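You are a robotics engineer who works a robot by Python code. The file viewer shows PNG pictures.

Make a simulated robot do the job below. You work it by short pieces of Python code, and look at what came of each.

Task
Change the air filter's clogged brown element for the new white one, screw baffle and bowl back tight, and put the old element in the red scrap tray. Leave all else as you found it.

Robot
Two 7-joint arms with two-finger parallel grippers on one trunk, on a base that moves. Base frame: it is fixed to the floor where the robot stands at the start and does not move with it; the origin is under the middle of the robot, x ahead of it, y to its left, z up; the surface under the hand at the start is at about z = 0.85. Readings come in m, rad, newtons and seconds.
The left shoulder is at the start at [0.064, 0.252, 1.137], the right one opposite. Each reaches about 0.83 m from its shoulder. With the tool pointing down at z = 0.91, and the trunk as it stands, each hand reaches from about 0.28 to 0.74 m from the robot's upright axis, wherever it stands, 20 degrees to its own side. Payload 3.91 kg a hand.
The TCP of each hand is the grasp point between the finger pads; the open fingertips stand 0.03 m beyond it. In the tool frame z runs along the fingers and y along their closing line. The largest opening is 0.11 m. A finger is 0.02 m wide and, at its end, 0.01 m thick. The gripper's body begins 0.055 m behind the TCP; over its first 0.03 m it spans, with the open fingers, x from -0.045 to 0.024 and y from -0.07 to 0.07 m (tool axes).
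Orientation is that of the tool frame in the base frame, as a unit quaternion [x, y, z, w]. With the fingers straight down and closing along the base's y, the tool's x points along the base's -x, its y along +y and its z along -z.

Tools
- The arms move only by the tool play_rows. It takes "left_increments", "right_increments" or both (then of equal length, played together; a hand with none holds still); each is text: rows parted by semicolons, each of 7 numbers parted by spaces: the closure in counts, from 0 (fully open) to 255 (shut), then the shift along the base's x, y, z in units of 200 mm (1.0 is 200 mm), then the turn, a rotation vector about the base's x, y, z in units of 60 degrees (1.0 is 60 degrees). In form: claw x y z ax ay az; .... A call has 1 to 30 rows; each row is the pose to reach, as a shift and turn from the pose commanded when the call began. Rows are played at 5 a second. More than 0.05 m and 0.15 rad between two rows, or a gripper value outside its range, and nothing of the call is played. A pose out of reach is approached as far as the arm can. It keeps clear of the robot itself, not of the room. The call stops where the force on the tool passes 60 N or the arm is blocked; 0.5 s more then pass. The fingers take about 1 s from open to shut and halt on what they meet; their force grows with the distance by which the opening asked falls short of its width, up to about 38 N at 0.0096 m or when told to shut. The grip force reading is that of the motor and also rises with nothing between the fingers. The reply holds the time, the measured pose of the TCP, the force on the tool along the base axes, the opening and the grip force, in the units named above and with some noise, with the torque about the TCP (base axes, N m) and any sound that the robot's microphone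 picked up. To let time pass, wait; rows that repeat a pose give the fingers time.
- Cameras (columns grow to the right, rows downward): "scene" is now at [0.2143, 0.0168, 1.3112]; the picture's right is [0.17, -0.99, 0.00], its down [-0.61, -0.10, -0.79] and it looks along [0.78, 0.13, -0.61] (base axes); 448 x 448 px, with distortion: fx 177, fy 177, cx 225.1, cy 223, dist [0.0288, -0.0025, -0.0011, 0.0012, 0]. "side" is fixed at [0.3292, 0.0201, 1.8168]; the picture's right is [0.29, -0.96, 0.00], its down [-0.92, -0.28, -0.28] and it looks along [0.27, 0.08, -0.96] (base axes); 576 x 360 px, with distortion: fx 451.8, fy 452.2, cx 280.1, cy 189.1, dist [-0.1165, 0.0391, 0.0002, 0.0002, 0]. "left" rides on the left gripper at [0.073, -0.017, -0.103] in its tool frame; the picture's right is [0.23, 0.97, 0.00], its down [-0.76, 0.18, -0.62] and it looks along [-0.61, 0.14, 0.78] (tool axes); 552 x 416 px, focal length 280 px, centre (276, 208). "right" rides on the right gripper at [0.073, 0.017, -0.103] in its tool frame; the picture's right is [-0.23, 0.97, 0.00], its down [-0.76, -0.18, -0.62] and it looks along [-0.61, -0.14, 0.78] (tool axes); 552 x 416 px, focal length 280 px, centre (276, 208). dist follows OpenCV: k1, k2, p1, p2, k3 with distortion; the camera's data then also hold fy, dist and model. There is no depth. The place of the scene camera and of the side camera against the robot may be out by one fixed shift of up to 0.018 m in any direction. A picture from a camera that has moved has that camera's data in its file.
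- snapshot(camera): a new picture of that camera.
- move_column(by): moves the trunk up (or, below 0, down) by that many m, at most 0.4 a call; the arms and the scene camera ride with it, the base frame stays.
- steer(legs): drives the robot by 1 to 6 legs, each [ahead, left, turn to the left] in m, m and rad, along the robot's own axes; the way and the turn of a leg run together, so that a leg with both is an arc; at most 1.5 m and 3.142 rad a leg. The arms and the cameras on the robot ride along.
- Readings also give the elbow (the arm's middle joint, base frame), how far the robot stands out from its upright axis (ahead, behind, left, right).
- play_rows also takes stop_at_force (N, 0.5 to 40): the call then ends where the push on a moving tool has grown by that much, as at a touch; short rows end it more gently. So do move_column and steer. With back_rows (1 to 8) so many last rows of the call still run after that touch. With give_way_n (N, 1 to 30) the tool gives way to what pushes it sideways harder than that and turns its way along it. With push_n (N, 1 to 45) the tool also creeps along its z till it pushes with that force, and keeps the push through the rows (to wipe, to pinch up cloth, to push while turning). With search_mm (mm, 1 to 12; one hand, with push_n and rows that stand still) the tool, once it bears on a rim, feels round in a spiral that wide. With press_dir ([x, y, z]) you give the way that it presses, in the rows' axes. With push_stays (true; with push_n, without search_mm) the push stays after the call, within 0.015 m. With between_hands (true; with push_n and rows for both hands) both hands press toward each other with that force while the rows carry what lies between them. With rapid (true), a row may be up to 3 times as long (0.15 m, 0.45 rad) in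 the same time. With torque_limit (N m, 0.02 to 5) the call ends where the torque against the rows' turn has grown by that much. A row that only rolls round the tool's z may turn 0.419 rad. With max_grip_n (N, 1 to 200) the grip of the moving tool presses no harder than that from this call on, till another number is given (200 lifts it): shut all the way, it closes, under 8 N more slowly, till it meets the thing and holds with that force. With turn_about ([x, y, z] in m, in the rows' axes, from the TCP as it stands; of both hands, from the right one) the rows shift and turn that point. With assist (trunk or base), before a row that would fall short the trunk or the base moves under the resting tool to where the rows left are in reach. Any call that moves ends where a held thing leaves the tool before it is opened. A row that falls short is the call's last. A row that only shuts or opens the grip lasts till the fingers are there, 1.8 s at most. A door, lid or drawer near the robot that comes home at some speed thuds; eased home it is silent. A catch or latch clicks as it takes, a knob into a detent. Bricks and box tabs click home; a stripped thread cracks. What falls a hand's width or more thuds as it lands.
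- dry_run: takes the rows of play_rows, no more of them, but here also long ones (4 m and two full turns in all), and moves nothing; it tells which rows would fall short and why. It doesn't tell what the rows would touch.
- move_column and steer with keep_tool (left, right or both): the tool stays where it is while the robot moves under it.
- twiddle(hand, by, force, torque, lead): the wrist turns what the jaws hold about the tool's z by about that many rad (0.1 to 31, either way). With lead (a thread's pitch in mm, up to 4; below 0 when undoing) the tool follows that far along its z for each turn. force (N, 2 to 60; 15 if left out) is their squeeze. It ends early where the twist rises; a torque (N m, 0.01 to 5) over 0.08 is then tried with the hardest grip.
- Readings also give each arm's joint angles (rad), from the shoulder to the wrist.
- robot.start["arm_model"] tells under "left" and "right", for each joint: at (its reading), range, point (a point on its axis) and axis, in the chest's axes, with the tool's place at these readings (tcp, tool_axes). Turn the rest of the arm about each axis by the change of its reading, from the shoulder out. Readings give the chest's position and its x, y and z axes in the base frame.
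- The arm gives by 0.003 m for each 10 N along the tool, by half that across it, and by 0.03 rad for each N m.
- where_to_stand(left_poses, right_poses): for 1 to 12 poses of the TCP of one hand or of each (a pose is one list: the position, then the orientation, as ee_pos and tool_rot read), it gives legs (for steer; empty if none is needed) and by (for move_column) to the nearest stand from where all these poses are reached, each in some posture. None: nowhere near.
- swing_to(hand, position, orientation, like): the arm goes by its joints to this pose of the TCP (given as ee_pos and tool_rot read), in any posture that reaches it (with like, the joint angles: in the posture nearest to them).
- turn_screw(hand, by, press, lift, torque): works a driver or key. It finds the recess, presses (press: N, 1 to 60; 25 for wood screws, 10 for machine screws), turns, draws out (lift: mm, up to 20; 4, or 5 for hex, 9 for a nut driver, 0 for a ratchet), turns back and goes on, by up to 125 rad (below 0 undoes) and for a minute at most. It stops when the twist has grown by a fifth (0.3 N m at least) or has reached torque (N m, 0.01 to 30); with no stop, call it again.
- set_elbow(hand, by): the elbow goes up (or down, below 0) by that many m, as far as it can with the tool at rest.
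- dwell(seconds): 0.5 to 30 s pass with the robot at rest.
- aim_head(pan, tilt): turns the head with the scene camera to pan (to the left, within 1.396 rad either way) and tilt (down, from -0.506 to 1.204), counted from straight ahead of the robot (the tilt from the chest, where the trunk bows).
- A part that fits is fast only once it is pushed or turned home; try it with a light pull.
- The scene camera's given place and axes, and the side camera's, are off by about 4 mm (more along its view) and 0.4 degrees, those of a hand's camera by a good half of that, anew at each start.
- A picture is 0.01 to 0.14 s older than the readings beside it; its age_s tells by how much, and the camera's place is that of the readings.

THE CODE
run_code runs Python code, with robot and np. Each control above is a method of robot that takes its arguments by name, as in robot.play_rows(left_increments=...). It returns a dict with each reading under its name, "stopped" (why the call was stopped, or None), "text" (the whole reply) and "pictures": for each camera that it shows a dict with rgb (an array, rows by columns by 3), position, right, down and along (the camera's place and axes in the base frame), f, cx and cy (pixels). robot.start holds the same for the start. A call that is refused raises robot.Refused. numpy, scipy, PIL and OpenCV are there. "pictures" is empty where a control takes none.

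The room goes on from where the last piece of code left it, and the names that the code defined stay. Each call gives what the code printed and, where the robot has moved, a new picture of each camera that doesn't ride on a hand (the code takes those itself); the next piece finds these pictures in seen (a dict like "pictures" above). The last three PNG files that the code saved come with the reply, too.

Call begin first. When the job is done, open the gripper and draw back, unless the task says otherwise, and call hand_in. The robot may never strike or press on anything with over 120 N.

Request:
begin()

```text
The code runs in /workdir/runs/start0.
clock: 0.0
left_ee_pos: [0.3493, 0.2564, 1.1613]
left_tool_rot: [-0.001, 1.0, 0.0, 0.0]
left_contact_force: [0.9, 0.0, 0.8]
left_ft_torque: [0.03, 0.01, 0.03]
left_grip_width: 0.1099
left_grasp_force: 0.1
left_joint angles: [0.286, 2.354, 0.653, 2.152, -0.735, 1.422, -2.285]
left_elbow: [0.1294, 0.476, 1.3734]
right_ee_pos: [0.4197, -0.1026, 1.1066]
right_tool_rot: [0.0, 1.0, 0.0, 0.0]
right_contact_force: [0.3, 0.9, 0.8]
right_ft_torque: [0.0, -0.01, 0.02]
right_grip_width: 0.1101
right_grasp_force: 0.0
right_joint angles: [2.084, 0.464, -1.121, 1.913, -1.36, 1.997, -1.635]
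right_elbow: [0.3738, -0.3769, 1.1623]
trunk travel left (down, up): [-0.4, 0.114]
robot x, y, heading: [0.0018, 0.0015, 0.001]
stands out: [0.471, 0.291, 0.553, 0.448]
chest position: [0.0462, 0.0002, 1.1463]
chest axes: [[0.8926, 0.0, -0.4508], [0.0, 1.0, 0.0], [0.4508, 0.0, 0.8926]]
head pan, tilt: [0.166, 0.661]
at 0 s; pictures: scene, side
```

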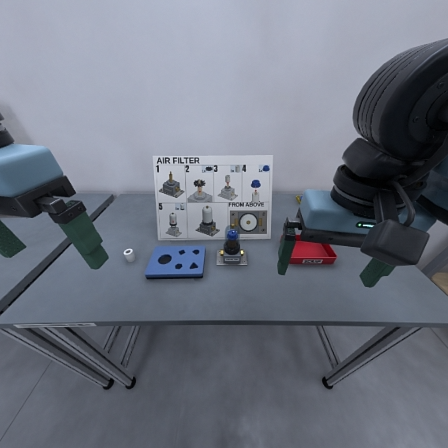

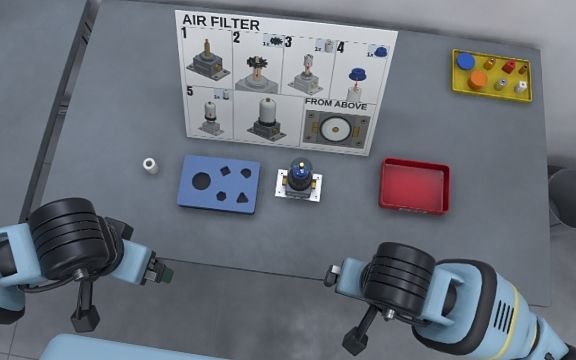

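```python
from PIL import Image
import cv2
print(robot.start.keys())
print(robot.start['arm_model'])
def save(p,name,scale=1,crop=None):
    im=Image.fromarray(p['rgb'])
    if crop: im=im.crop(crop)
    if scale!=1: im=im.resize((int(im.width*scale),int(im.height*scale)),Image.LANCZOS)
    im.save(name)
r=robot.snapshot(camera='side'); ps=r['pictures']['side']
print({k:v for k,v in ps.items() if k!='rgb'})
save(ps,'side.png',3,(120,0,560,240))
r=robot.snapshot(camera='left'); pl=r['pictures']['left']; save(pl,'l.png',1.5)
r=robot.snapshot(camera='right'); pr=r['pictures']['right']; save(pr,'r.png',1.5)
print({k:v for k,v in pr.items() if k!='rgb'})
print(r.keys())
```

```text
dict_keys(['stopped', 'text', 'clock', 'left_ee_pos', 'left_tool_rot', 'left_contact_force', 'left_ft_torque', 'left_grip_width', 'left_grasp_force', 'left_joint angles', 'left_elbow', 'right_ee_pos', 'right_tool_rot', 'right_contact_force', 'right_ft_torque', 'right_grip_width', 'right_grasp_force', 'right_joint angles', 'right_elbow', 'trunk travel left (down, up)', 'robot x, y, heading', 'stands out', 'chest position', 'chest axes', 'head pan, tilt', 'pictures', 'arm_model'])
{'left': {'at': [0.28536, 2.35532, 0.65328, 2.15217, -0.73478, 1.42175, -2.28411], 'range': [[-1.15192, 2.96706], [-0.40143, 2.56563], [-2.56563, 2.56563], [0.03491, 2.51327], [-2.86234, 2.86234], [-2.00713, 2.00713], [-3.00197, 3.00197]], 'point': [[0.02, 0.182, 0.0], [0.02, 0.252, 0.0], [0.0001, 0.3227, 0.0677], [-0.027, 0.4747, 0.2447], [0.042, 0.4118, 0.2879], [0.1767, 0.2557, 0.3212], [0.2015, 0.2557, 0.2721]], 'axis': [[0.0, -1.0, 0.0], [0.9595, 0.0, 0.2815], [0.1989, -0.7078, -0.6779], [0.7415, 0.561, -0.3681], [-0.6448, 0.7475, -0.1596], [0.6747, 0.6547, 0.3409], [-0.451, 0.0001, 0.8925]], 'slides': [False, False,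 False, False, False, False, False], 'tcp': [0.2624, 0.2557, 0.1516], 'tool_axes': [[-0.8925, -0.0004, -0.451], [-0.0003, 1.0, -0.0003], [0.451, -0.0001, -0.8925]]}, 'right': {'at': [2.0848, 0.46338, -1.11998, 1.91358, -1.35891, 1.99701, -1.63555], 'range': [[-1.15192, 2.96706], [-0.40143, 2.56563], [-2.56563, 2.56563], [0.03491, 2.51327], [-2.86234, 2.86234], [-2.00713, 2.00713], [-3.00197, 3.00197]], 'point': [[0.02, -0.182, 0.0], [0.02, -0.252, 0.0], [0.0978, -0.2966, 0.0439], [0.2833, -0.3766, 0.1637], [0.2936, -0.2918, 0.2208], [0.2657, -0.102, 0.3035], [0.2905, -0.102, 0.2544]], 'axis': [[0.0, -1.0, 0.0], [0.4916, 0.0, -0.8708], [0.779, -0.447, 0.4398], [-0.6121, -0.3898, 0.688], [-0.1336, 0.9085, 0.3958], [-0.8907, 0.065, -0.4499], [0.4509, 0.0001, -0.8926]], 'slides': [False, False, False, False, False, False, False], 'tcp': [0.3513, -0.102, 0.1339], 'tool_axes': [[-0.8926, 0.0003, -0.4509], [0.0002, 1.0, 0.0002], [0.4509, 0.0001, -0.8926]]}}
{'position': array([0.3292, 0.0201, 1.8168]), 'right': array([ 0.2917, -0.9565,  0.    ]), 'down': array([-0.9184, -0.2801, -0.2796]), 'along': array([ 0.2675,  0.0816, -0.9601]), 'f': 451.8, 'cx': 280.1, 'cy': 189.1, 'fy': 452.2, 'dist': array([-0.1165,  0.0391,  0.0002,  0.0002,  0.    ]), 'model': 'radial', 'age_s': 0.029}
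{'position': array([ 0.3477, -0.0852,  1.2089]), 'right': array([2.288e-01, 9.735e-01, 3.000e-04]), 'down': array([ 0.7602, -0.1789,  0.6246]), 'along': array([ 0.6081, -0.1426, -0.7809]), 'f': 279.6, 'cx': 276.0, 'cy': 208.0, 'age_s': 0.018}
dict_keys(['stopped', 'text', 'taken', 'pictures'])
at 0 s; pictures: side.png, l.png, r.png
```

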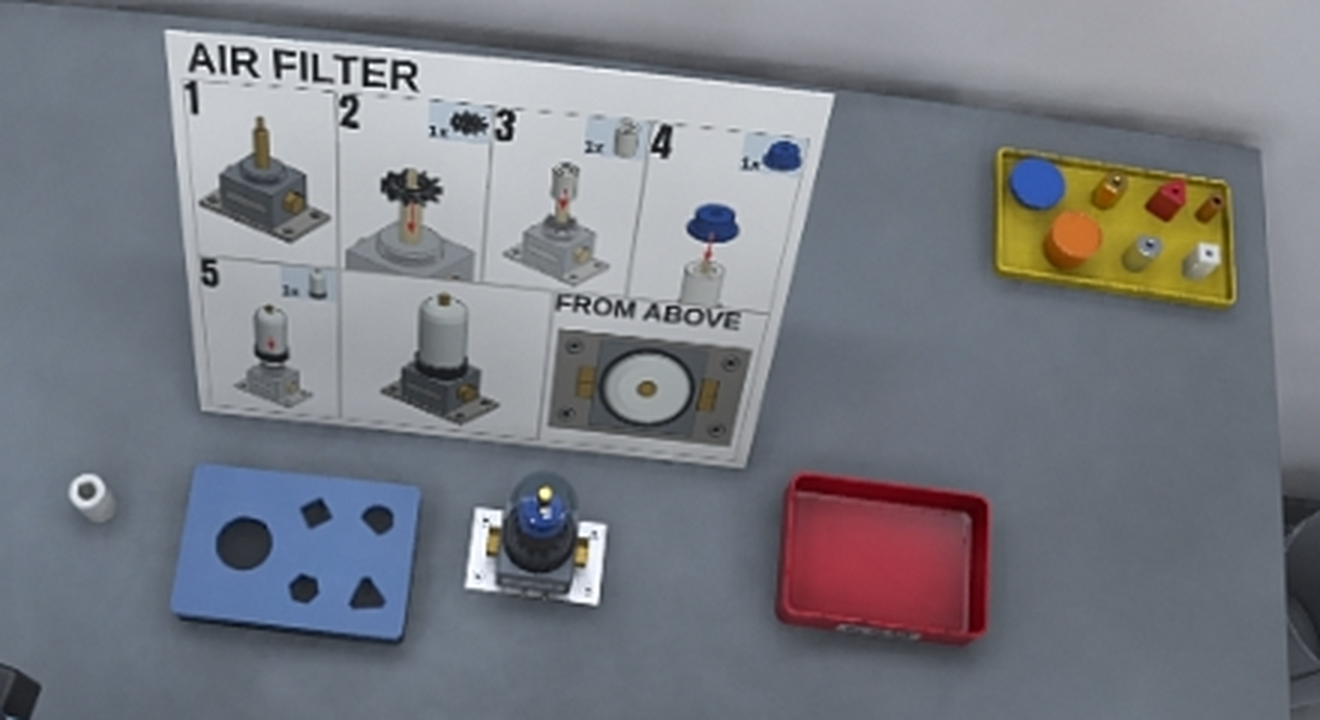

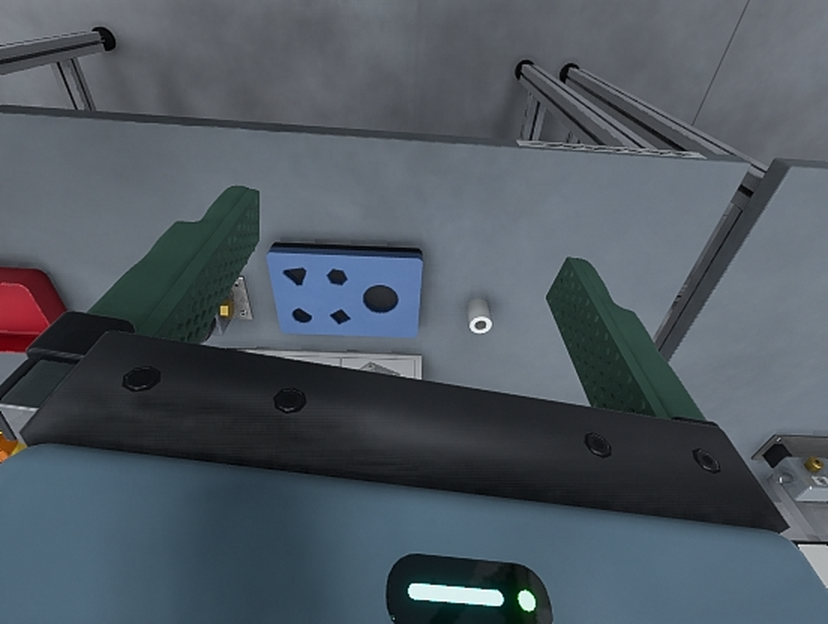

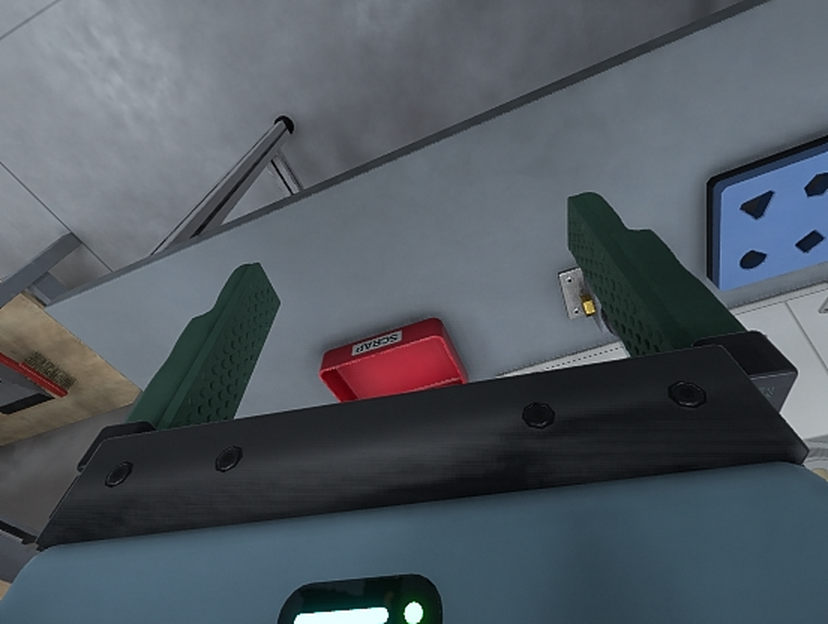

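```python
from scipy.spatial.transform import Rotation as Rot
def ray(p,u,v):
    f=p['f']; fy=p.get('fy',f)
    if 'dist' in p and p['dist'] is not None:
        K=np.array([[f,0,p['cx']],[0,fy,p['cy']],[0,0,1.]])
        x,y=cv2.undistortPoints(np.array([[[u,v]]],float),K,np.array(p['dist'],float))[0,0]
    else:
        x=(u-p['cx'])/f; y=(v-p['cy'])/fy
    d=np.array(p['along'])+x*np.array(p['right'])+y*np.array(p['down'])
    return np.array(p['position']),d/np.linalg.norm(d)
def onz(p,u,v,z):
    o,d=ray(p,u,v); return o+d*(z-o[2])/d[2]
def proj(p,X):
    X=np.array(X,float)-np.array(p['position'])
    c=np.array([X@p['right'],X@p['down'],X@p['along']])
    f=p['f']; fy=p.get('fy',f)
    if 'dist' in p and p['dist'] is not None:
        K=np.array([[f,0,p['cx']],[0,fy,p['cy']],[0,0,1.]])
        return cv2.projectPoints(c.reshape(1,1,3),np.zeros(3),np.zeros(3),K,np.array(p['dist'],float))[0][0,0]
    return np.array([p['cx']+f*c[0]/c[2],p['cy']+fy*c[1]/c[2]])
def tri(obs):
    A=np.zeros((3,3));b=np.zeros(3)
    for p,u,v in obs:
        o,d=ray(p,u,v); M=np.eye(3)-np.outer(d,d); A+=M;b+=M@o
    X=np.linalg.solve(A,b)
    return X,[np.round(proj(p,X)-[u,v],1) for p,u,v in obs]
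np.set_printoptions(precision=4,suppress=True)
sc=robot.snapshot(camera='scene')['pictures']['scene']
save(sc,'scene.png',5,(110,140,350,300))
S=lambda u,v:(120+u/3,v/3)
for n,(u,v),z in [('plate c1',(475,508),.853),('c2',(607,523),.853),('c3',(600,605),.853),('c4',(465,590),.853),('white',(98,507),.85),('tray',(885,565),.85),('card l',(202,411),.85),('card r',(745,467),.85),('blue',(297,550),.87)]:
    print(n,onz(ps,*S(u,v),z))
print(tri([(ps,*S(545,493)),(sc,232.5,229)]))
print(tri([(ps,*S(87,490)),(sc,128,251),(pl,480/1.5,324/1.5)]))
print(tri([(ps,*S(165,30)),(sc,153,156)]))
print(tri([(ps,*S(835,94)),(sc,273,155)]))
```

```text
plate c1 [0.6409 0.1193 0.853 ]
c2 [0.6584 0.0214 0.853 ]
c3 [0.5958 0.0094 0.853 ]
c4 [0.5778 0.1077 0.853 ]
white [0.5594 0.3941 0.85  ]
tray [ 0.6889 -0.1879  0.85  ]
card l [0.6562 0.345  0.85  ]
card r [ 0.7337 -0.0677  0.85  ]
blue [0.5665 0.2327 0.87  ]
(array([0.6291, 0.065 , 0.9631]), [array([0.7, 0.1]), array([-0.5, -0. ])])
(array([0.5575, 0.3865, 0.8953]), [array([1. , 0.7]), array([ 1.1, -2.3]), array([ 2.7, -3.2])])
(array([0.8051, 0.3737, 1.1106]), [array([-0.2, -0. ]), array([0.1, 0. ])])
(array([ 0.8798, -0.042 ,  1.1129]), [array([0.6, 0.2]), array([-0.4, -0. ])])
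at 0 s; pictures: scene.png
```

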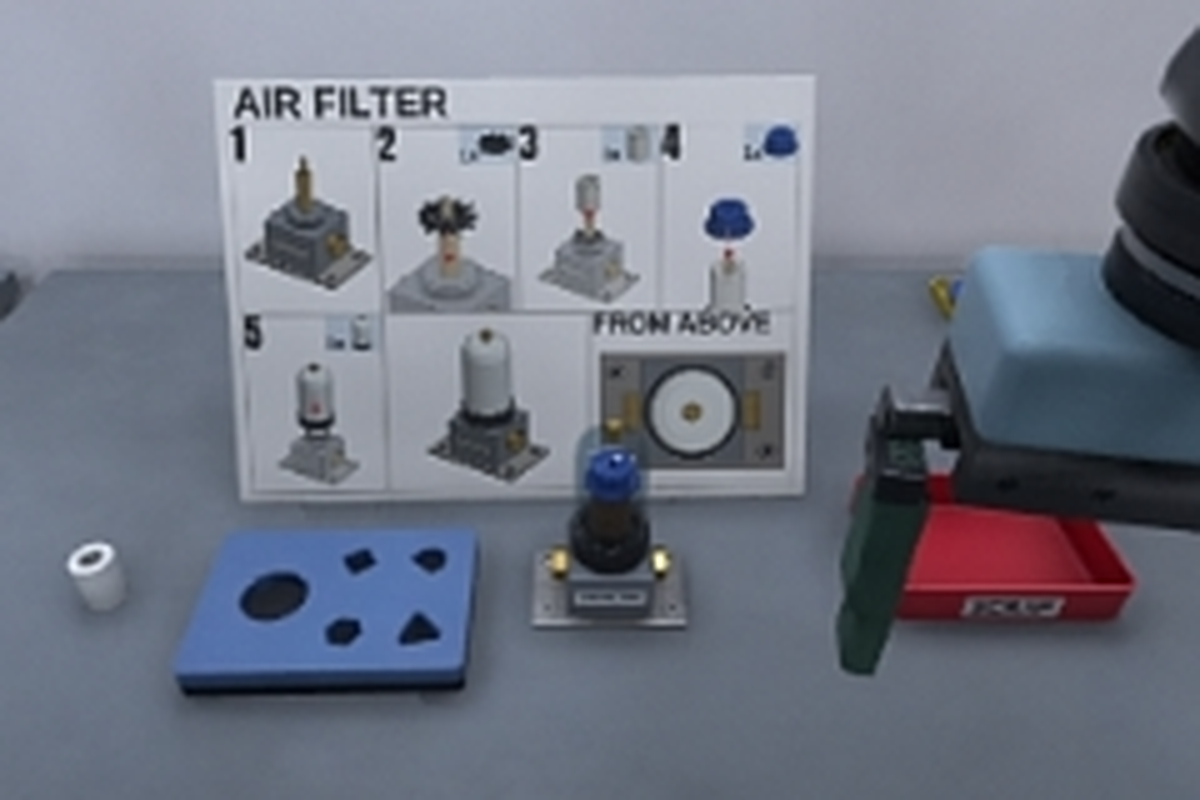

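```python
import time
ST={}
def upd(r):
    for k,v in r.items():
        if k not in('pictures',): ST[k]=v
    return r
upd(robot.start)
GR={'left':0,'right':0}
DOWN=Rot.from_quat([0,1,0,0])
def Rz(deg): return Rot.from_euler('z',deg,degrees=True)
def pose(h): return np.array(ST[h+'_ee_pos'],float),Rot.from_quat(ST[h+'_tool_rot'])
def brief(h,r=None):
    p,R=pose(h); e=(R*DOWN.inv()).as_rotvec(degrees=True)
    print(h,'pos',p,'rotvec',np.round(e,1),'F',ST[h+'_contact_force'],'T',ST[h+'_ft_torque'],'w',ST[h+'_grip_width'],'gf',ST[h+'_grasp_force'],'stop',ST.get('stopped'))
def rows_for(dp,drv,g,step=0.03,astep=0.12,hold=1,nmin=1):
    n=max(nmin,int(np.ceil(np.linalg.norm(dp)/step-1e-9)),int(np.ceil(np.linalg.norm(drv)/astep-1e-9)))
    rows=[]
    for i in list(range(1,n+1))+[n]*hold:
        s=i/n
        rows.append(f"{g} "+" ".join(f"{x:.6f}" for x in list(dp*s/0.2)+list(drv*s/(np.pi/3))))
    return rows
def rel(h,dp=(0,0,0),drv=(0,0,0),g=None,step=0.03,astep=0.12,hold=1,nmin=1,quiet=False,**kw):
    if g is not None: GR[h]=g
    rows=rows_for(np.array(dp,float),np.array(drv,float),GR[h],step,astep,hold,nmin)
    assert len(rows)<=30,len(rows)
    r=upd(robot.play_rows(**{h+'_increments':';'.join(rows)},**kw))
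    if not quiet: brief(h)
    return r
def goto(h,pos=None,R=None,dry=False,**kw):
    p,R0=pose(h)
    dp=np.zeros(3) if pos is None else np.array(pos,float)-p
    drv=np.zeros(3) if R is None else (R*R0.inv()).as_rotvec()
    if dry:
        r=robot.dry_run(**{h+'_increments':';'.join(rows_for(dp,drv,GR[h],0.04,0.14,0))}); print(r['text']); return r
    return rel(h,dp,drv,**kw)
def snap(c):
    return robot.snapshot(camera=c)['pictures'][c]
goto('right',(0.60,0.055,1.04),DOWN,dry=True)
r=goto('right',(0.60,0.055,1.04),DOWN)
print(r['text'])
p1=snap('right'); save(p1,'r.png',2)
```

```text
every row is in reach
right pos [0.5993 0.0561 1.0406] rotvec [0. 0. 0.] F [-0.3, 0.0, -0.7] T [0.0, 0.02, -0.01] w 0.1101 gf 0.1 stop None
clock: 2.5
left_ee_pos: [0.3479, 0.2545, 1.1626]
left_tool_rot: [-0.001, 1.0, 0.0, 0.0]
left_contact_force: [0.3, -0.8, 0.7]
left_ft_torque: [0.03, 0.02, 0.01]
left_grip_width: 0.1099
left_grasp_force: 0.1
left_joint angles: [0.276, 2.356, 0.649, 2.157, -0.742, 1.412, -2.283]
left_elbow: [0.1344, 0.4761, 1.3774]
right_ee_pos: [0.5993, 0.0561, 1.0406]
right_tool_rot: [0.0, 1.0, 0.0, 0.0]
right_contact_force: [-0.3, 0.0, -0.7]
right_ft_torque: [0.0, 0.02, -0.01]
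right_grip_width: 0.1101
right_grasp_force: 0.1
right_joint angles: [2.176, -0.202, -1.51, 0.653, -1.51, 1.702, -2.278]
right_elbow: [0.3767, -0.152, 1.1891]
right joints allow a turn about the tool's z of: [5.236, -0.698]
trunk travel left (down, up): [-0.4, 0.114]
robot x, y, heading: [0.0018, 0.0014, 0.001]
stands out: [0.652, 0.29, 0.552, 0.317]
chest position: [0.0445, -0.0006, 1.1489]
chest axes: [[0.8952, 0.0001, -0.4456], [0.0001, 1.0, 0.0004], [0.4456, -0.0004, 0.8952]]
head pan, tilt: [0.166, 0.661]
at 2 s; pictures: scene, side, r.png
```

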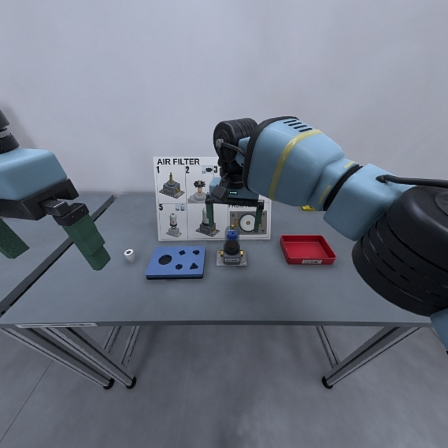

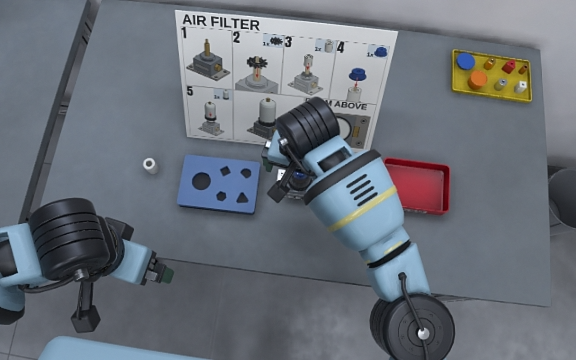

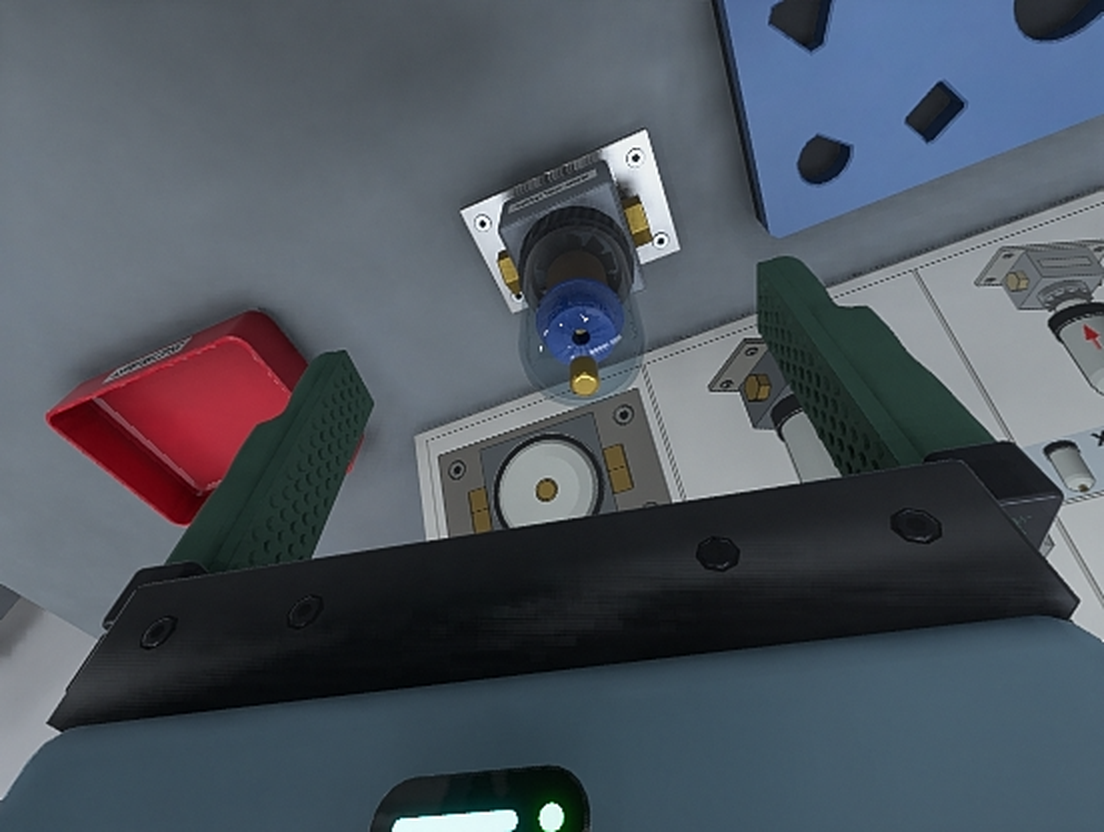

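```python
save(p1,'r.png',6,(215,50,365,215))
print(onz(ps,300,279,.85),onz(ps,545,304,.85),onz(sc,100,322,.85),onz(sc,350,322,.85))
print('legs',onz(sc,131,385,0),onz(sc,327,385,0))
print(tri([(ps,*S(545,493)),(sc,232.5,229),(p1,292.3,191.5)]))
robot.aim_head(pan=0,tilt=1.2)
s2=snap('scene'); save(s2,'s.png',2)
```

```text
[0.4215 0.0042 0.85  ] [ 0.5184 -0.5213  0.85  ] [0.3592 0.3512 0.85  ] [ 0.4609 -0.2499  0.85  ]
legs [0.3632 0.5656 0.    ] [ 0.5431 -0.4916  0.    ]
(array([0.6315, 0.0625, 0.9707]), [array([ 2.4, -1.9]), array([ 0.5, -2.3]), array([  3. , -17.3])])
at 4 s; pictures: scene, side, r.png, s.png
```

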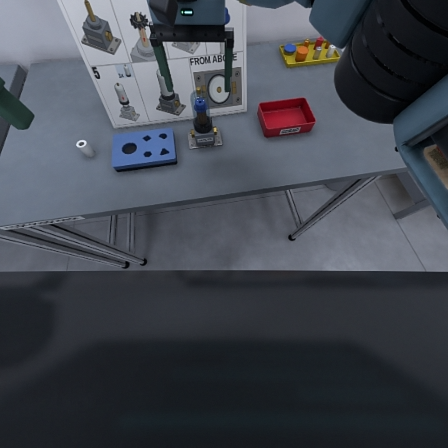

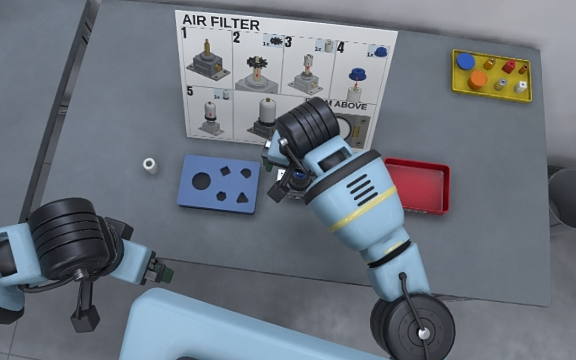

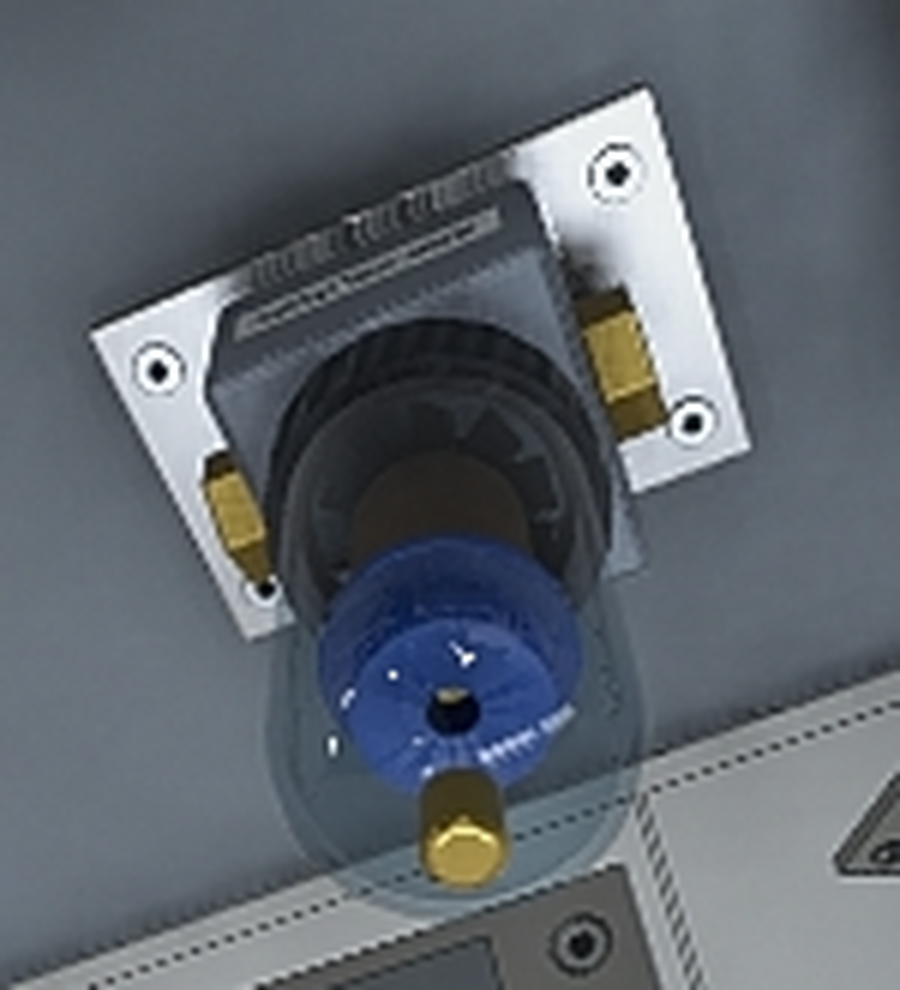

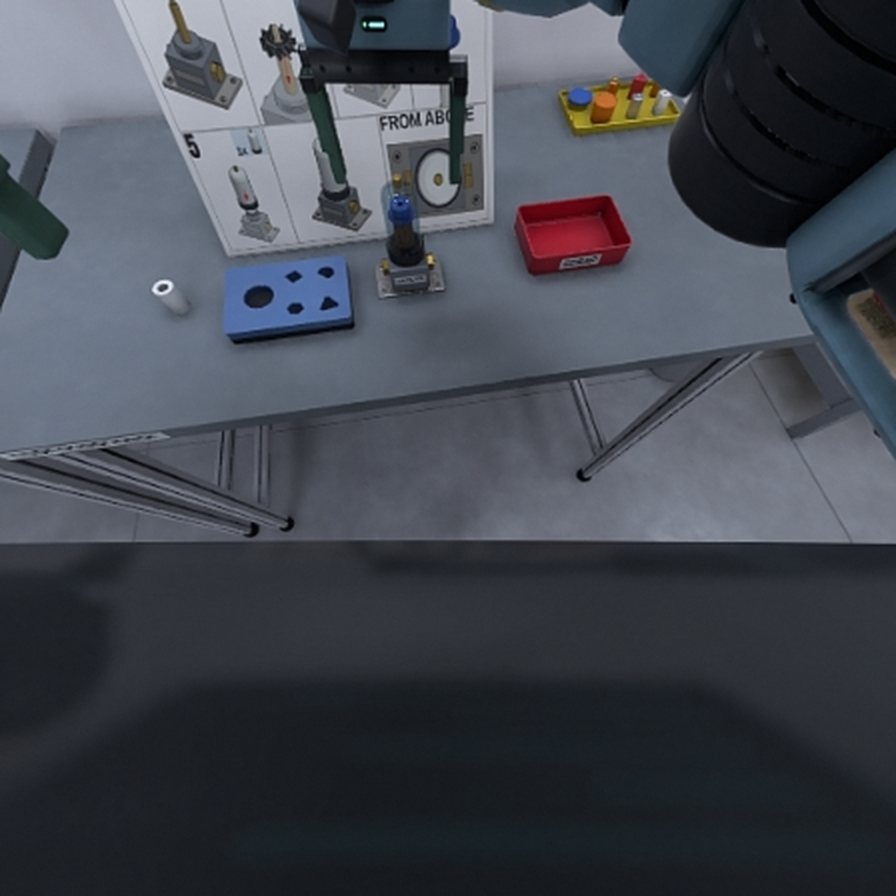

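```python
upd(robot.aim_head(pan=0.1,tilt=0.75))
goto('right',(0.50,0.0,1.06),DOWN)
r=upd(robot.steer(legs=[[0.08,0,0]])); print(r['text'])
```

```text
right pos [ 0.5    -0.0021  1.0597] rotvec [0. 0. 0.] F [0.5, -0.8, -0.6] T [-0.03, 0.03, 0.02] w 0.1101 gf 0.0 stop None
clock: 8.1
left_ee_pos: [0.427, 0.256, 1.1626]
left_tool_rot: [-0.001, 1.0, 0.0, 0.0]
left_contact_force: [0.0, -0.3, 0.5]
left_ft_torque: [0.01, -0.03, -0.02]
left_grip_width: 0.1099
left_grasp_force: 0.1
left_joint angles: [0.274, 2.356, 0.649, 2.157, -0.74, 1.412, -2.283]
left_elbow: [0.2137, 0.4741, 1.3795]
right_ee_pos: [0.5787, -0.0013, 1.0601]
right_tool_rot: [0.0, 1.0, 0.0, 0.0]
right_contact_force: [0.8, 0.1, 0.1]
right_ft_torque: [-0.03, -0.01, -0.02]
right_grip_width: 0.1101
right_grasp_force: 0.0
right_joint angles: [2.185, 0.187, -1.447, 1.468, -1.435, 1.737, -1.841]
right_elbow: [0.4713, -0.2851, 1.1948]
trunk travel left (down, up): [-0.403, 0.111]
robot x, y, heading: [0.0771, 0.0018, -0.003]
stands out: [0.545, 0.29, 0.553, 0.35]
chest position: [0.1242, -0.0003, 1.1494]
chest axes: [[0.8955, 0.0, -0.4451], [0.0, 1.0, 0.0], [0.4451, 0.0, 0.8955]]
head pan, tilt: [0.098, 0.75]
at 8 s; pictures: scene, side
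```

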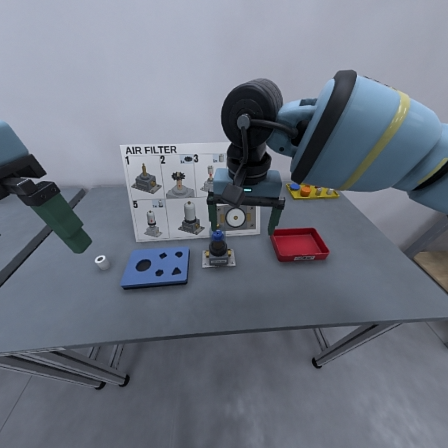

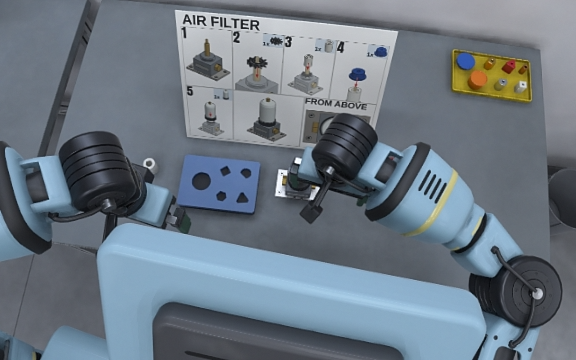

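```python
V=[]
goto('right',(0.62,0.062,1.04),Rz(30)*DOWN)
V.append(snap('right'))
for a in(-60,-150,-240):
    goto('right',(0.62,0.062,1.04),Rz(a)*DOWN)
    V.append(snap('right'))
def crop_at(p,X,half=70,scale=5,marks=()):
    u,v=proj(p,X); x0=int(round(u))-half; y0=int(round(v))-half
    im=Image.fromarray(p['rgb']).crop((x0,y0,x0+2*half,y0+2*half)).resize((2*half*scale,)*2,Image.BICUBIC)
    a=np.array(im)
    for M in marks:
        uu,vv=proj(p,M); cv2.circle(a,(int(round((uu-x0+.5)*scale-.5)),int(round((vv-y0+.5)*scale-.5))),2,(255,0,0),-1)
    return a,(x0,y0)
def grid(ims,name,cols=2):
    while len(ims)%cols: ims.append(np.zeros_like(ims[0]))
    Image.fromarray(np.vstack([np.hstack(ims[i:i+cols]) for i in range(0,len(ims),cols)])).save(name)
cs=[crop_at(p,(0.62,0.062,0.925),80,4) for p in V]
print([c[1] for c in cs]); grid([c[0] for c in cs],'g.png')
```

```text
right pos [0.621  0.0616 1.0379] rotvec [-0.1  0.2 29.8] F [0.3, -0.3, -0.3] T [0.01, -0.04, 0.0] w 0.1101 gf 0.1 stop None
right pos [0.6199 0.0626 1.0415] rotvec [ -0.4  -0.1 -59.9] F [-0.3, 0.8, 0.0] T [0.01, 0.02, 0.01] w 0.1101 gf 0.0 stop None
right pos [0.6204 0.061  1.0393] rotvec [   0.2   -0.8 -150.1] F [-0.2, 0.4, -0.4] T [0.0, 0.0, 0.01] w 0.1101 gf 0.1 stop None
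right pos [0.6203 0.0634 1.0399] rotvec [ -0.  -0. 120.] F [-0.3, 0.0, 0.0] T [-0.03, 0.0, 0.0] w 0.1101 gf 0.2 stop None
[(196, 28), (195, 27), (192, 30), (196, 29)]
at 19 s; pictures: scene, side, g.png
```

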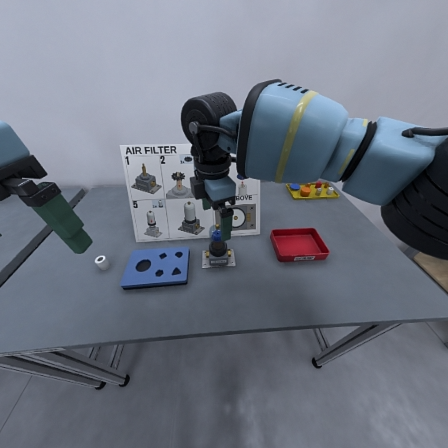

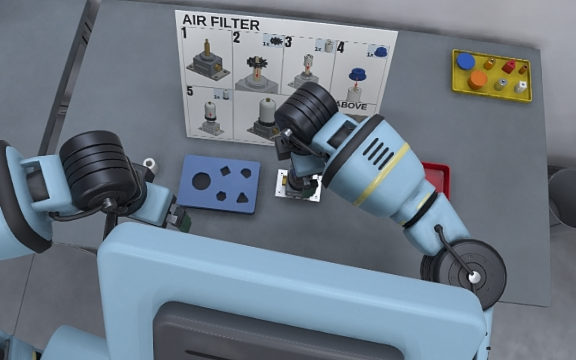

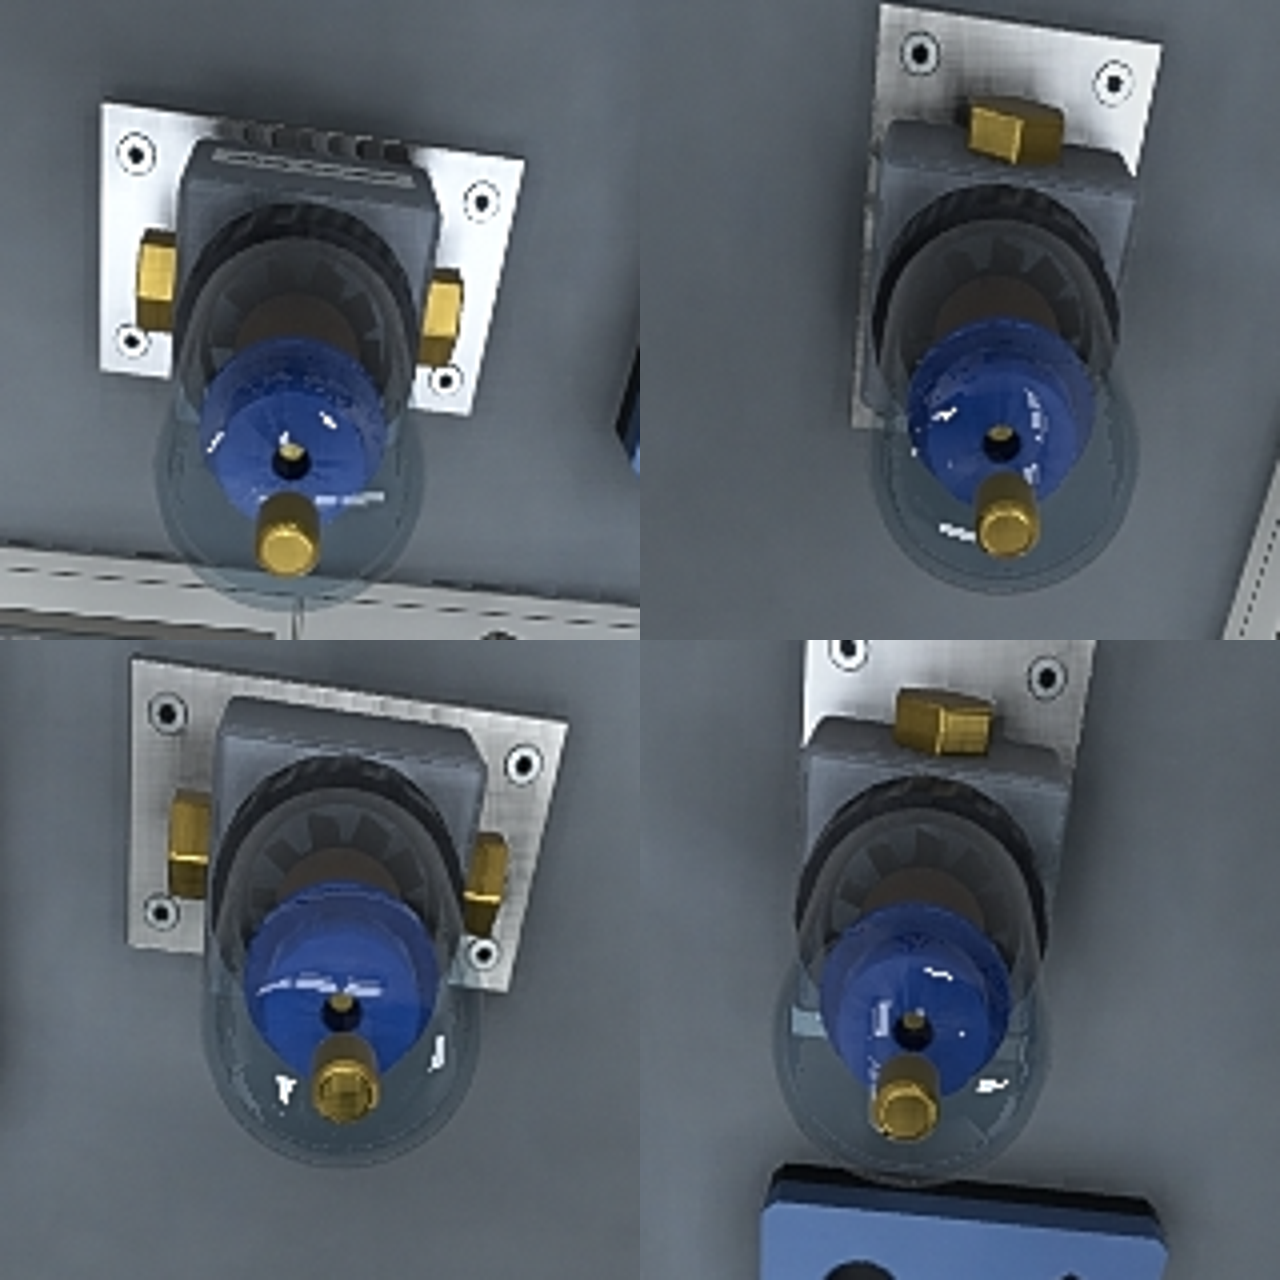

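```python
offs=[c[1] for c in cs]
def G(i,X,Y,offs=offs,scale=4,size=640,cols=2):
    X-= (i%cols)*size; Y-=(i//cols)*size
    return offs[i][0]+(X+.5)/scale-.5, offs[i][1]+(Y+.5)/scale-.5
feat={
'tip':[(0,288,549),(1,1007,531),(2,345,1093),(3,906,1112)],
'hole':[(0,291,461),(1,1001,443),(2,342,1013),(3,913,1031)],
'sFR':[(0,136,155),(3,1047,678),(2,484,954)],
'sFL':[(0,482,202),(1,920,53),(2,161,913)],
'sBR':[(0,132,341),(2,523,765),(3,848,648)],
'sBL':[(0,446,381),(1,1114,84),(2,167,713)],
}
P={}
for k,l in feat.items():
    P[k],res=tri([(V[i],*G(i,X,Y)) for i,X,Y in l]); print(k,P[k],res)
print(np.mean([P[k] for k in P if k[0]=='s'],0))
```

```text
tip [0.6283 0.0602 0.9992] [array([0.5, 0.1]), array([ 0.5, -0.8]), array([1.4, 0.7]), array([0. , 0.1])]
hole [0.6282 0.0602 0.9701] [array([ 0.9, -0. ]), array([ 0.7, -0.4]), array([1.2, 0.5]), array([ 0.2, -0. ])]
sFR [0.6144 0.0184 0.8687] [array([ 0.9, -0. ]), array([-0.2, -0.1]), array([0.8, 0.2])]
sFL [0.6012 0.0955 0.8687] [array([ 1. , -0.3]), array([ 0.8, -0.2]), array([1.1, 0.5])]
sBR [0.6557 0.0254 0.8685] [array([1. , 0.1]), array([0.9, 0.1]), array([-0. , -0.3])]
sBL [0.6428 0.1023 0.8688] [array([ 0.8, -0.1]), array([ 0.8, -0.4]), array([1.3, 0.6])]
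[0.6285 0.0604 0.8687]
at 19 s; pictures: none, as the robot has not moved
```

```python
def Ry(deg): return Rot.from_euler('y',deg,degrees=True)
def Rx(deg): return Rot.from_euler('x',deg,degrees=True)
goto('right',(0.60,0.05,1.07),Rz(-120)*DOWN)
goto('right',(0.56,0.03,1.07),Rz(0)*DOWN)
V.append(snap('right'))
goto('right',(0.52,0.03,1.02),Rz(10)*Ry(-38)*DOWN,dry=True)
```

```text
right pos [0.5991 0.0489 1.0707] rotvec [  -0.3    0.1 -119.7] F [-0.3, 0.4, 0.2] T [0.01, 0.0, 0.04] w 0.1101 gf 0.0 stop None
right pos [0.5612 0.0305 1.0701] rotvec [0.  0.1 0.2] F [-0.1, 0.1, -0.6] T [-0.01, 0.01, 0.0] w 0.1101 gf 0.1 stop None
every row is in reach
at 27 s; pictures: scene, side
```

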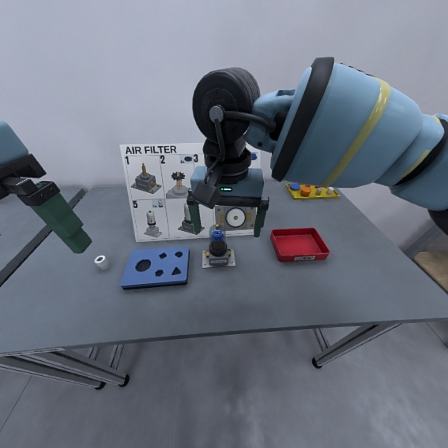

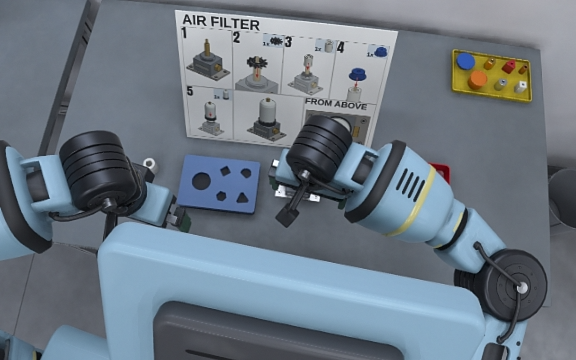

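```python
goto('right',(0.55,0.045,1.01),Rz(10)*Ry(-40)*DOWN)
V.append(snap('right')); save(V[-1],'r.png',2)
a,o5=crop_at(V[-1],(0.628,0.06,0.93),100,5); Image.fromarray(a).save('g.png'); print(o5)
```

```text
right pos [0.5502 0.0457 1.0104] rotvec [  3.7 -39.9   9. ] F [1.1, -1.1, -0.2] T [-0.01, 0.0, 0.0] w 0.1101 gf 0.1 stop None
(180, 23)
at 29 s; pictures: scene, side, r.png, g.png
```

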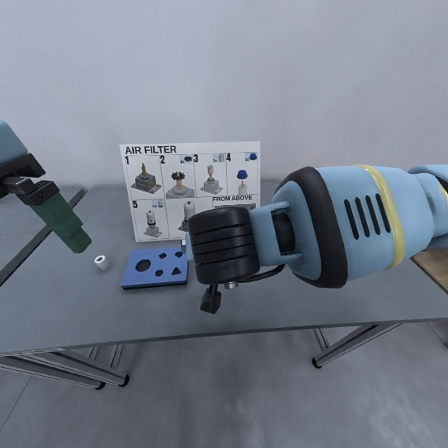

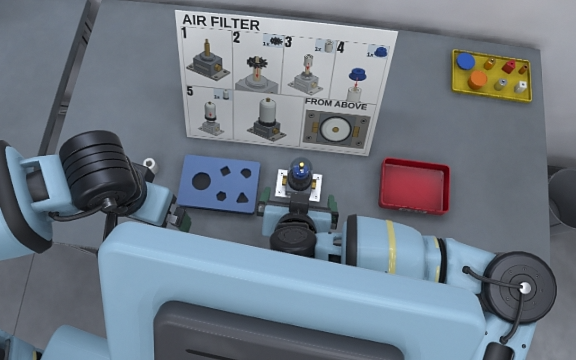

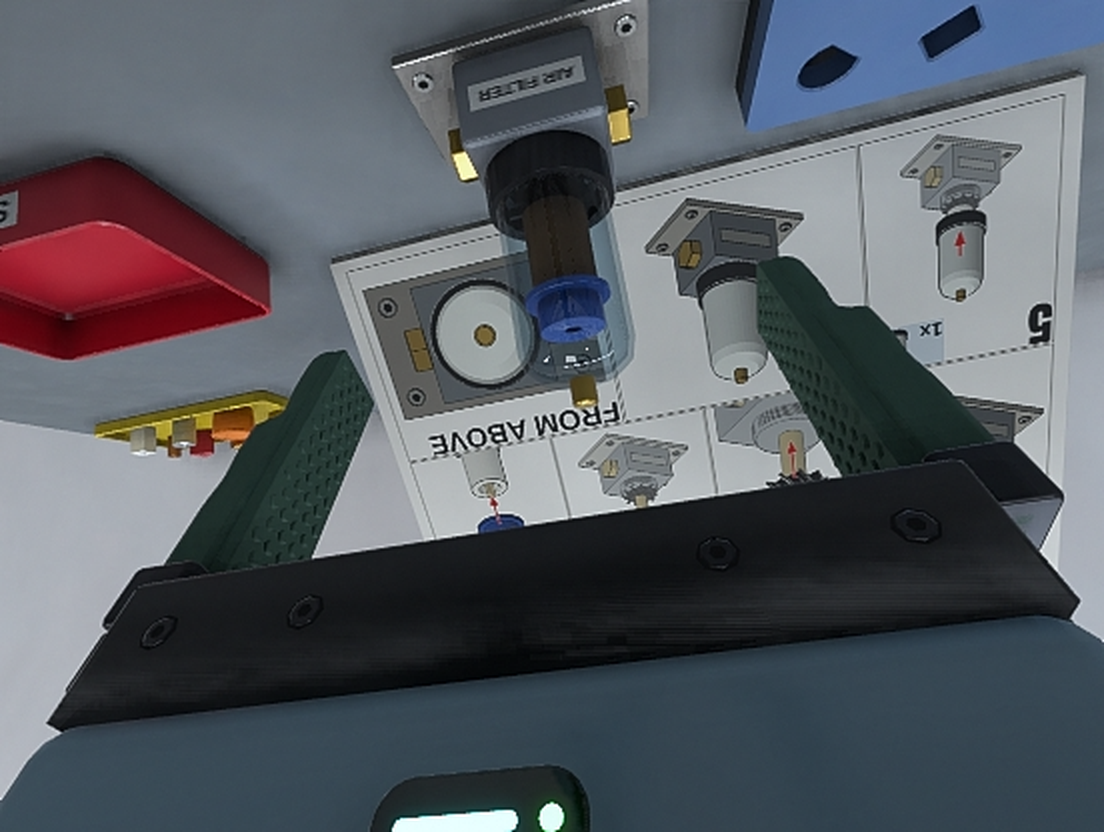

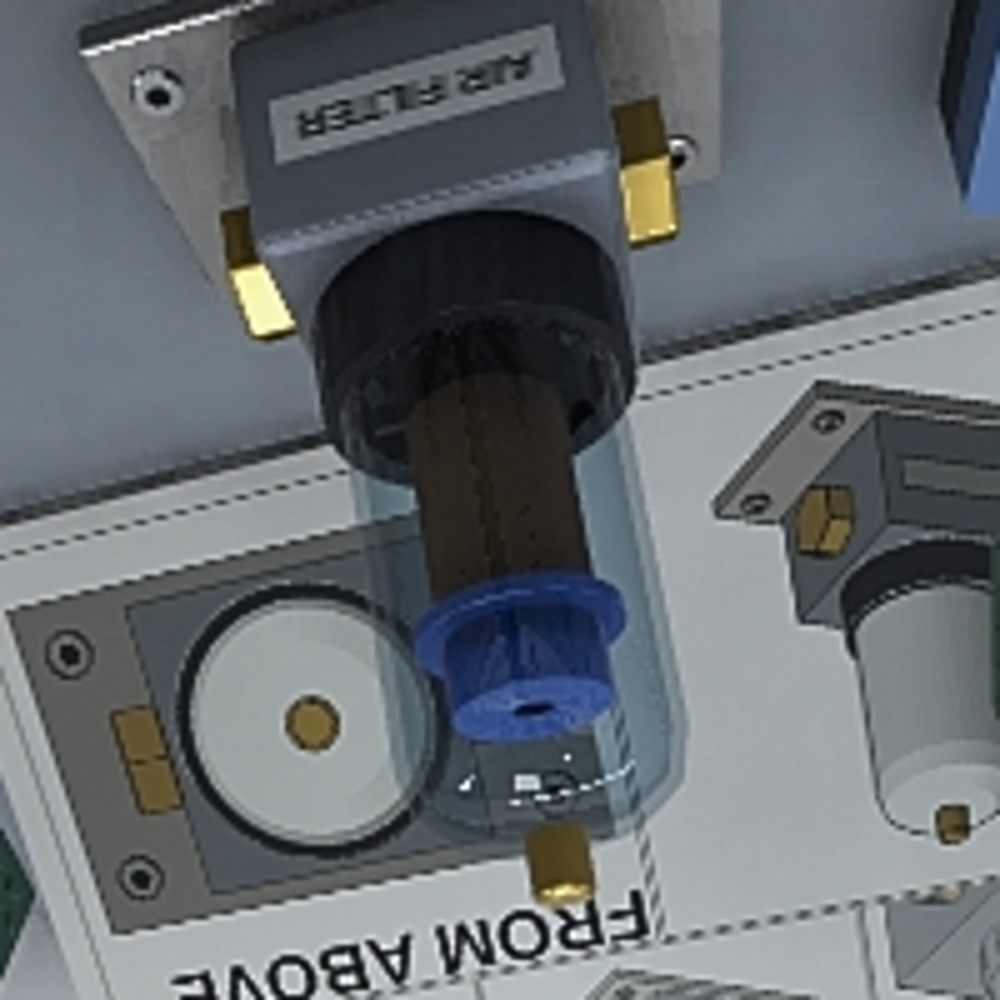

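```python
from scipy.optimize import least_squares
G5=lambda X,Y:(o5[0]+(X+.5)/5-.5,o5[1]+(Y+.5)/5-.5)
OBS={k:[(V[i],*G(i,X,Y)) for i,X,Y in l] for k,l in feat.items()}
OBS['tip'].append((V[5],*G5(563,890)))
OBS['hole'].append((V[5],*G5(533,709)))
OBS['sFR'].append((V[5],*G5(158,95)))
OBS['sFL'].append((V[5],626.5/2-.25,26/2-.25))
OBS['sBL'].append((V[5],*G5(678,154)))
def corr(p,c):
    M=np.array([p['right'],p['down'],p['along']]).T
    q=dict(p); q['position']=np.array(p['position'])+M@c[:3]
    M2=M@Rot.from_rotvec(c[3:6]).as_matrix()
    q['right'],q['down'],q['along']=M2.T
    return q
def bundle(OBS):
    keys=list(OBS); X0=np.concatenate([np.zeros(6)]+[tri(OBS[k])[0] for k in keys])
    def res(x):
        out=list(x[:3]/0.002*0.4)+list(x[3:6]/0.004*0.4)
        for j,k in enumerate(keys):
            for p,u,v in OBS[k]: out+=list(proj(corr(p,x[:6]),x[6+3*j:9+3*j])-[u,v])
        return np.array(out)
    s=least_squares(res,X0,x_scale=0.001)
    print('cam',s.x[:6],'rms',np.sqrt(np.mean(s.fun[6:]**2)))
    return s.x[:6],{k:s.x[6+3*j:9+3*j] for j,k in enumerate(keys)}
CR,PP=bundle(OBS)
for k in PP: print(k,PP[k])
AX=np.array([PP['hole'][0],PP['hole'][1]])
q=corr(V[5],CR)
# profile: for silhouette points find closest approach of the ray to the axis
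def rz(q,u,v,AX=AX):
    o,d=ray(q,u,v); t=((AX-o[:2])@d[:2])/(d[:2]@d[:2]); X=o+t*d
    return round(np.linalg.norm(X[:2]-AX)*1000,1),round(X[2],4)
for n,(X,Y) in dict(ring_l=(322,410),ring_r=(636,370),bowl_l=(358,520),bowl_r=(662,560),bowl_sh_r=(688,730),el_l=(422,520),el_r=(583,500),fl_l=(415,645),fl_r=(626,610),kn_l=(452,718),kn_r=(613,690),drain_l=(527,840),drain_r=(592,835)).items():
    print(n,rz(q,*G5(X,Y)))
```

```text
cam [-0.0002 -0.0041 -0.0006 -0.0013  0.0039 -0.0013] rms 0.3778747788909102
tip [0.6286 0.0601 0.9905]
hole [0.6285 0.0602 0.9608]
sFR [0.6141 0.0166 0.8557]
sFL [0.6005 0.0969 0.8554]
sBR [0.6571 0.024  0.8549]
sBL [0.6438 0.1043 0.8547]
ring_l (np.float64(25.3), np.float64(0.906))
ring_r (np.float64(25.5), np.float64(0.9096))
bowl_l (np.float64(22.1), np.float64(0.9257))
bowl_r (np.float64(23.8), np.float64(0.942))
bowl_sh_r (np.float64(22.7), np.float64(0.9696))
el_l (np.float64(12.1), np.float64(0.9269))
el_r (np.float64(13.6), np.float64(0.9287))
fl_l (np.float64(16.2), np.float64(0.9478))
fl_r (np.float64(17.0), np.float64(0.9485))
kn_l (np.float64(12.3), np.float64(0.9605))
kn_r (np.float64(12.8), np.float64(0.9607))
drain_l (np.float64(3.9), np.float64(0.9815))
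drain_r (np.float64(5.8), np.float64(0.9825))
at 29 s; pictures: none, as the robot has not moved
```

```python
CC={'right':CR,'left':np.zeros(6)}
def snap(c):
    p=robot.snapshot(camera=c)['pictures'][c]
    if c in CC:
        q=corr(p,CC[c]); q['raw']=p; return q
    return p
def cnt(w): return int(round(255*(1-w/0.11)))
def settle(h,pos,R,n=2,tol=0.0004,**kw):
    for i in range(n):
        p,R0=pose(h)
        if np.linalg.norm(p-pos)<tol and (R*R0.inv()).magnitude()<0.004: break
        goto(h,pos,R,quiet=True,hold=2,**kw)
    brief(h)
goto('right',(0.57,0.05,1.06),Rz(0)*DOWN)
goto('right',(AX[0],AX[1],1.05),Rz(-90)*DOWN,g=cnt(0.075))
settle('right',np.array([*AX,1.04]),Rz(-90)*DOWN)
goto('right',(AX[0],AX[1],0.946),Rz(-90)*DOWN,step=0.01,stop_at_force=5)
settle('right',np.array([*AX,0.946]),Rz(-90)*DOWN)
save(snap('right'),'r.png',2)
```

```text
right pos [0.5699 0.0478 1.0598] rotvec [-0.1  0.2  0.3] F [0.3, -0.1, -0.1] T [-0.04, 0.01, 0.01] w 0.1101 gf 0.1 stop None
right pos [0.6282 0.0613 1.0482] rotvec [ -0.1   0.  -89.8] F [0.3, 0.6, 0.4] T [0.02, 0.0, -0.01] w 0.0747 gf 0.2 stop None
right pos [0.6286 0.0601 1.0408] rotvec [  0.   0. -90.] F [0.0, -0.5, -0.3] T [0.01, -0.01, 0.0] w 0.0747 gf 0.2 stop None
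right pos [0.6289 0.0598 0.9454] rotvec [  0.   0. -90.] F [0.9, -0.4, -0.7] T [-0.01, 0.03, 0.03] w 0.0747 gf 0.0 stop None
right pos [0.6292 0.059  0.9465] rotvec [  0.   0. -90.] F [-0.2, -0.3, 0.1] T [-0.02, 0.02, -0.03] w 0.0747 gf 0.2 stop None
at 42 s; pictures: scene, side, r.png
```

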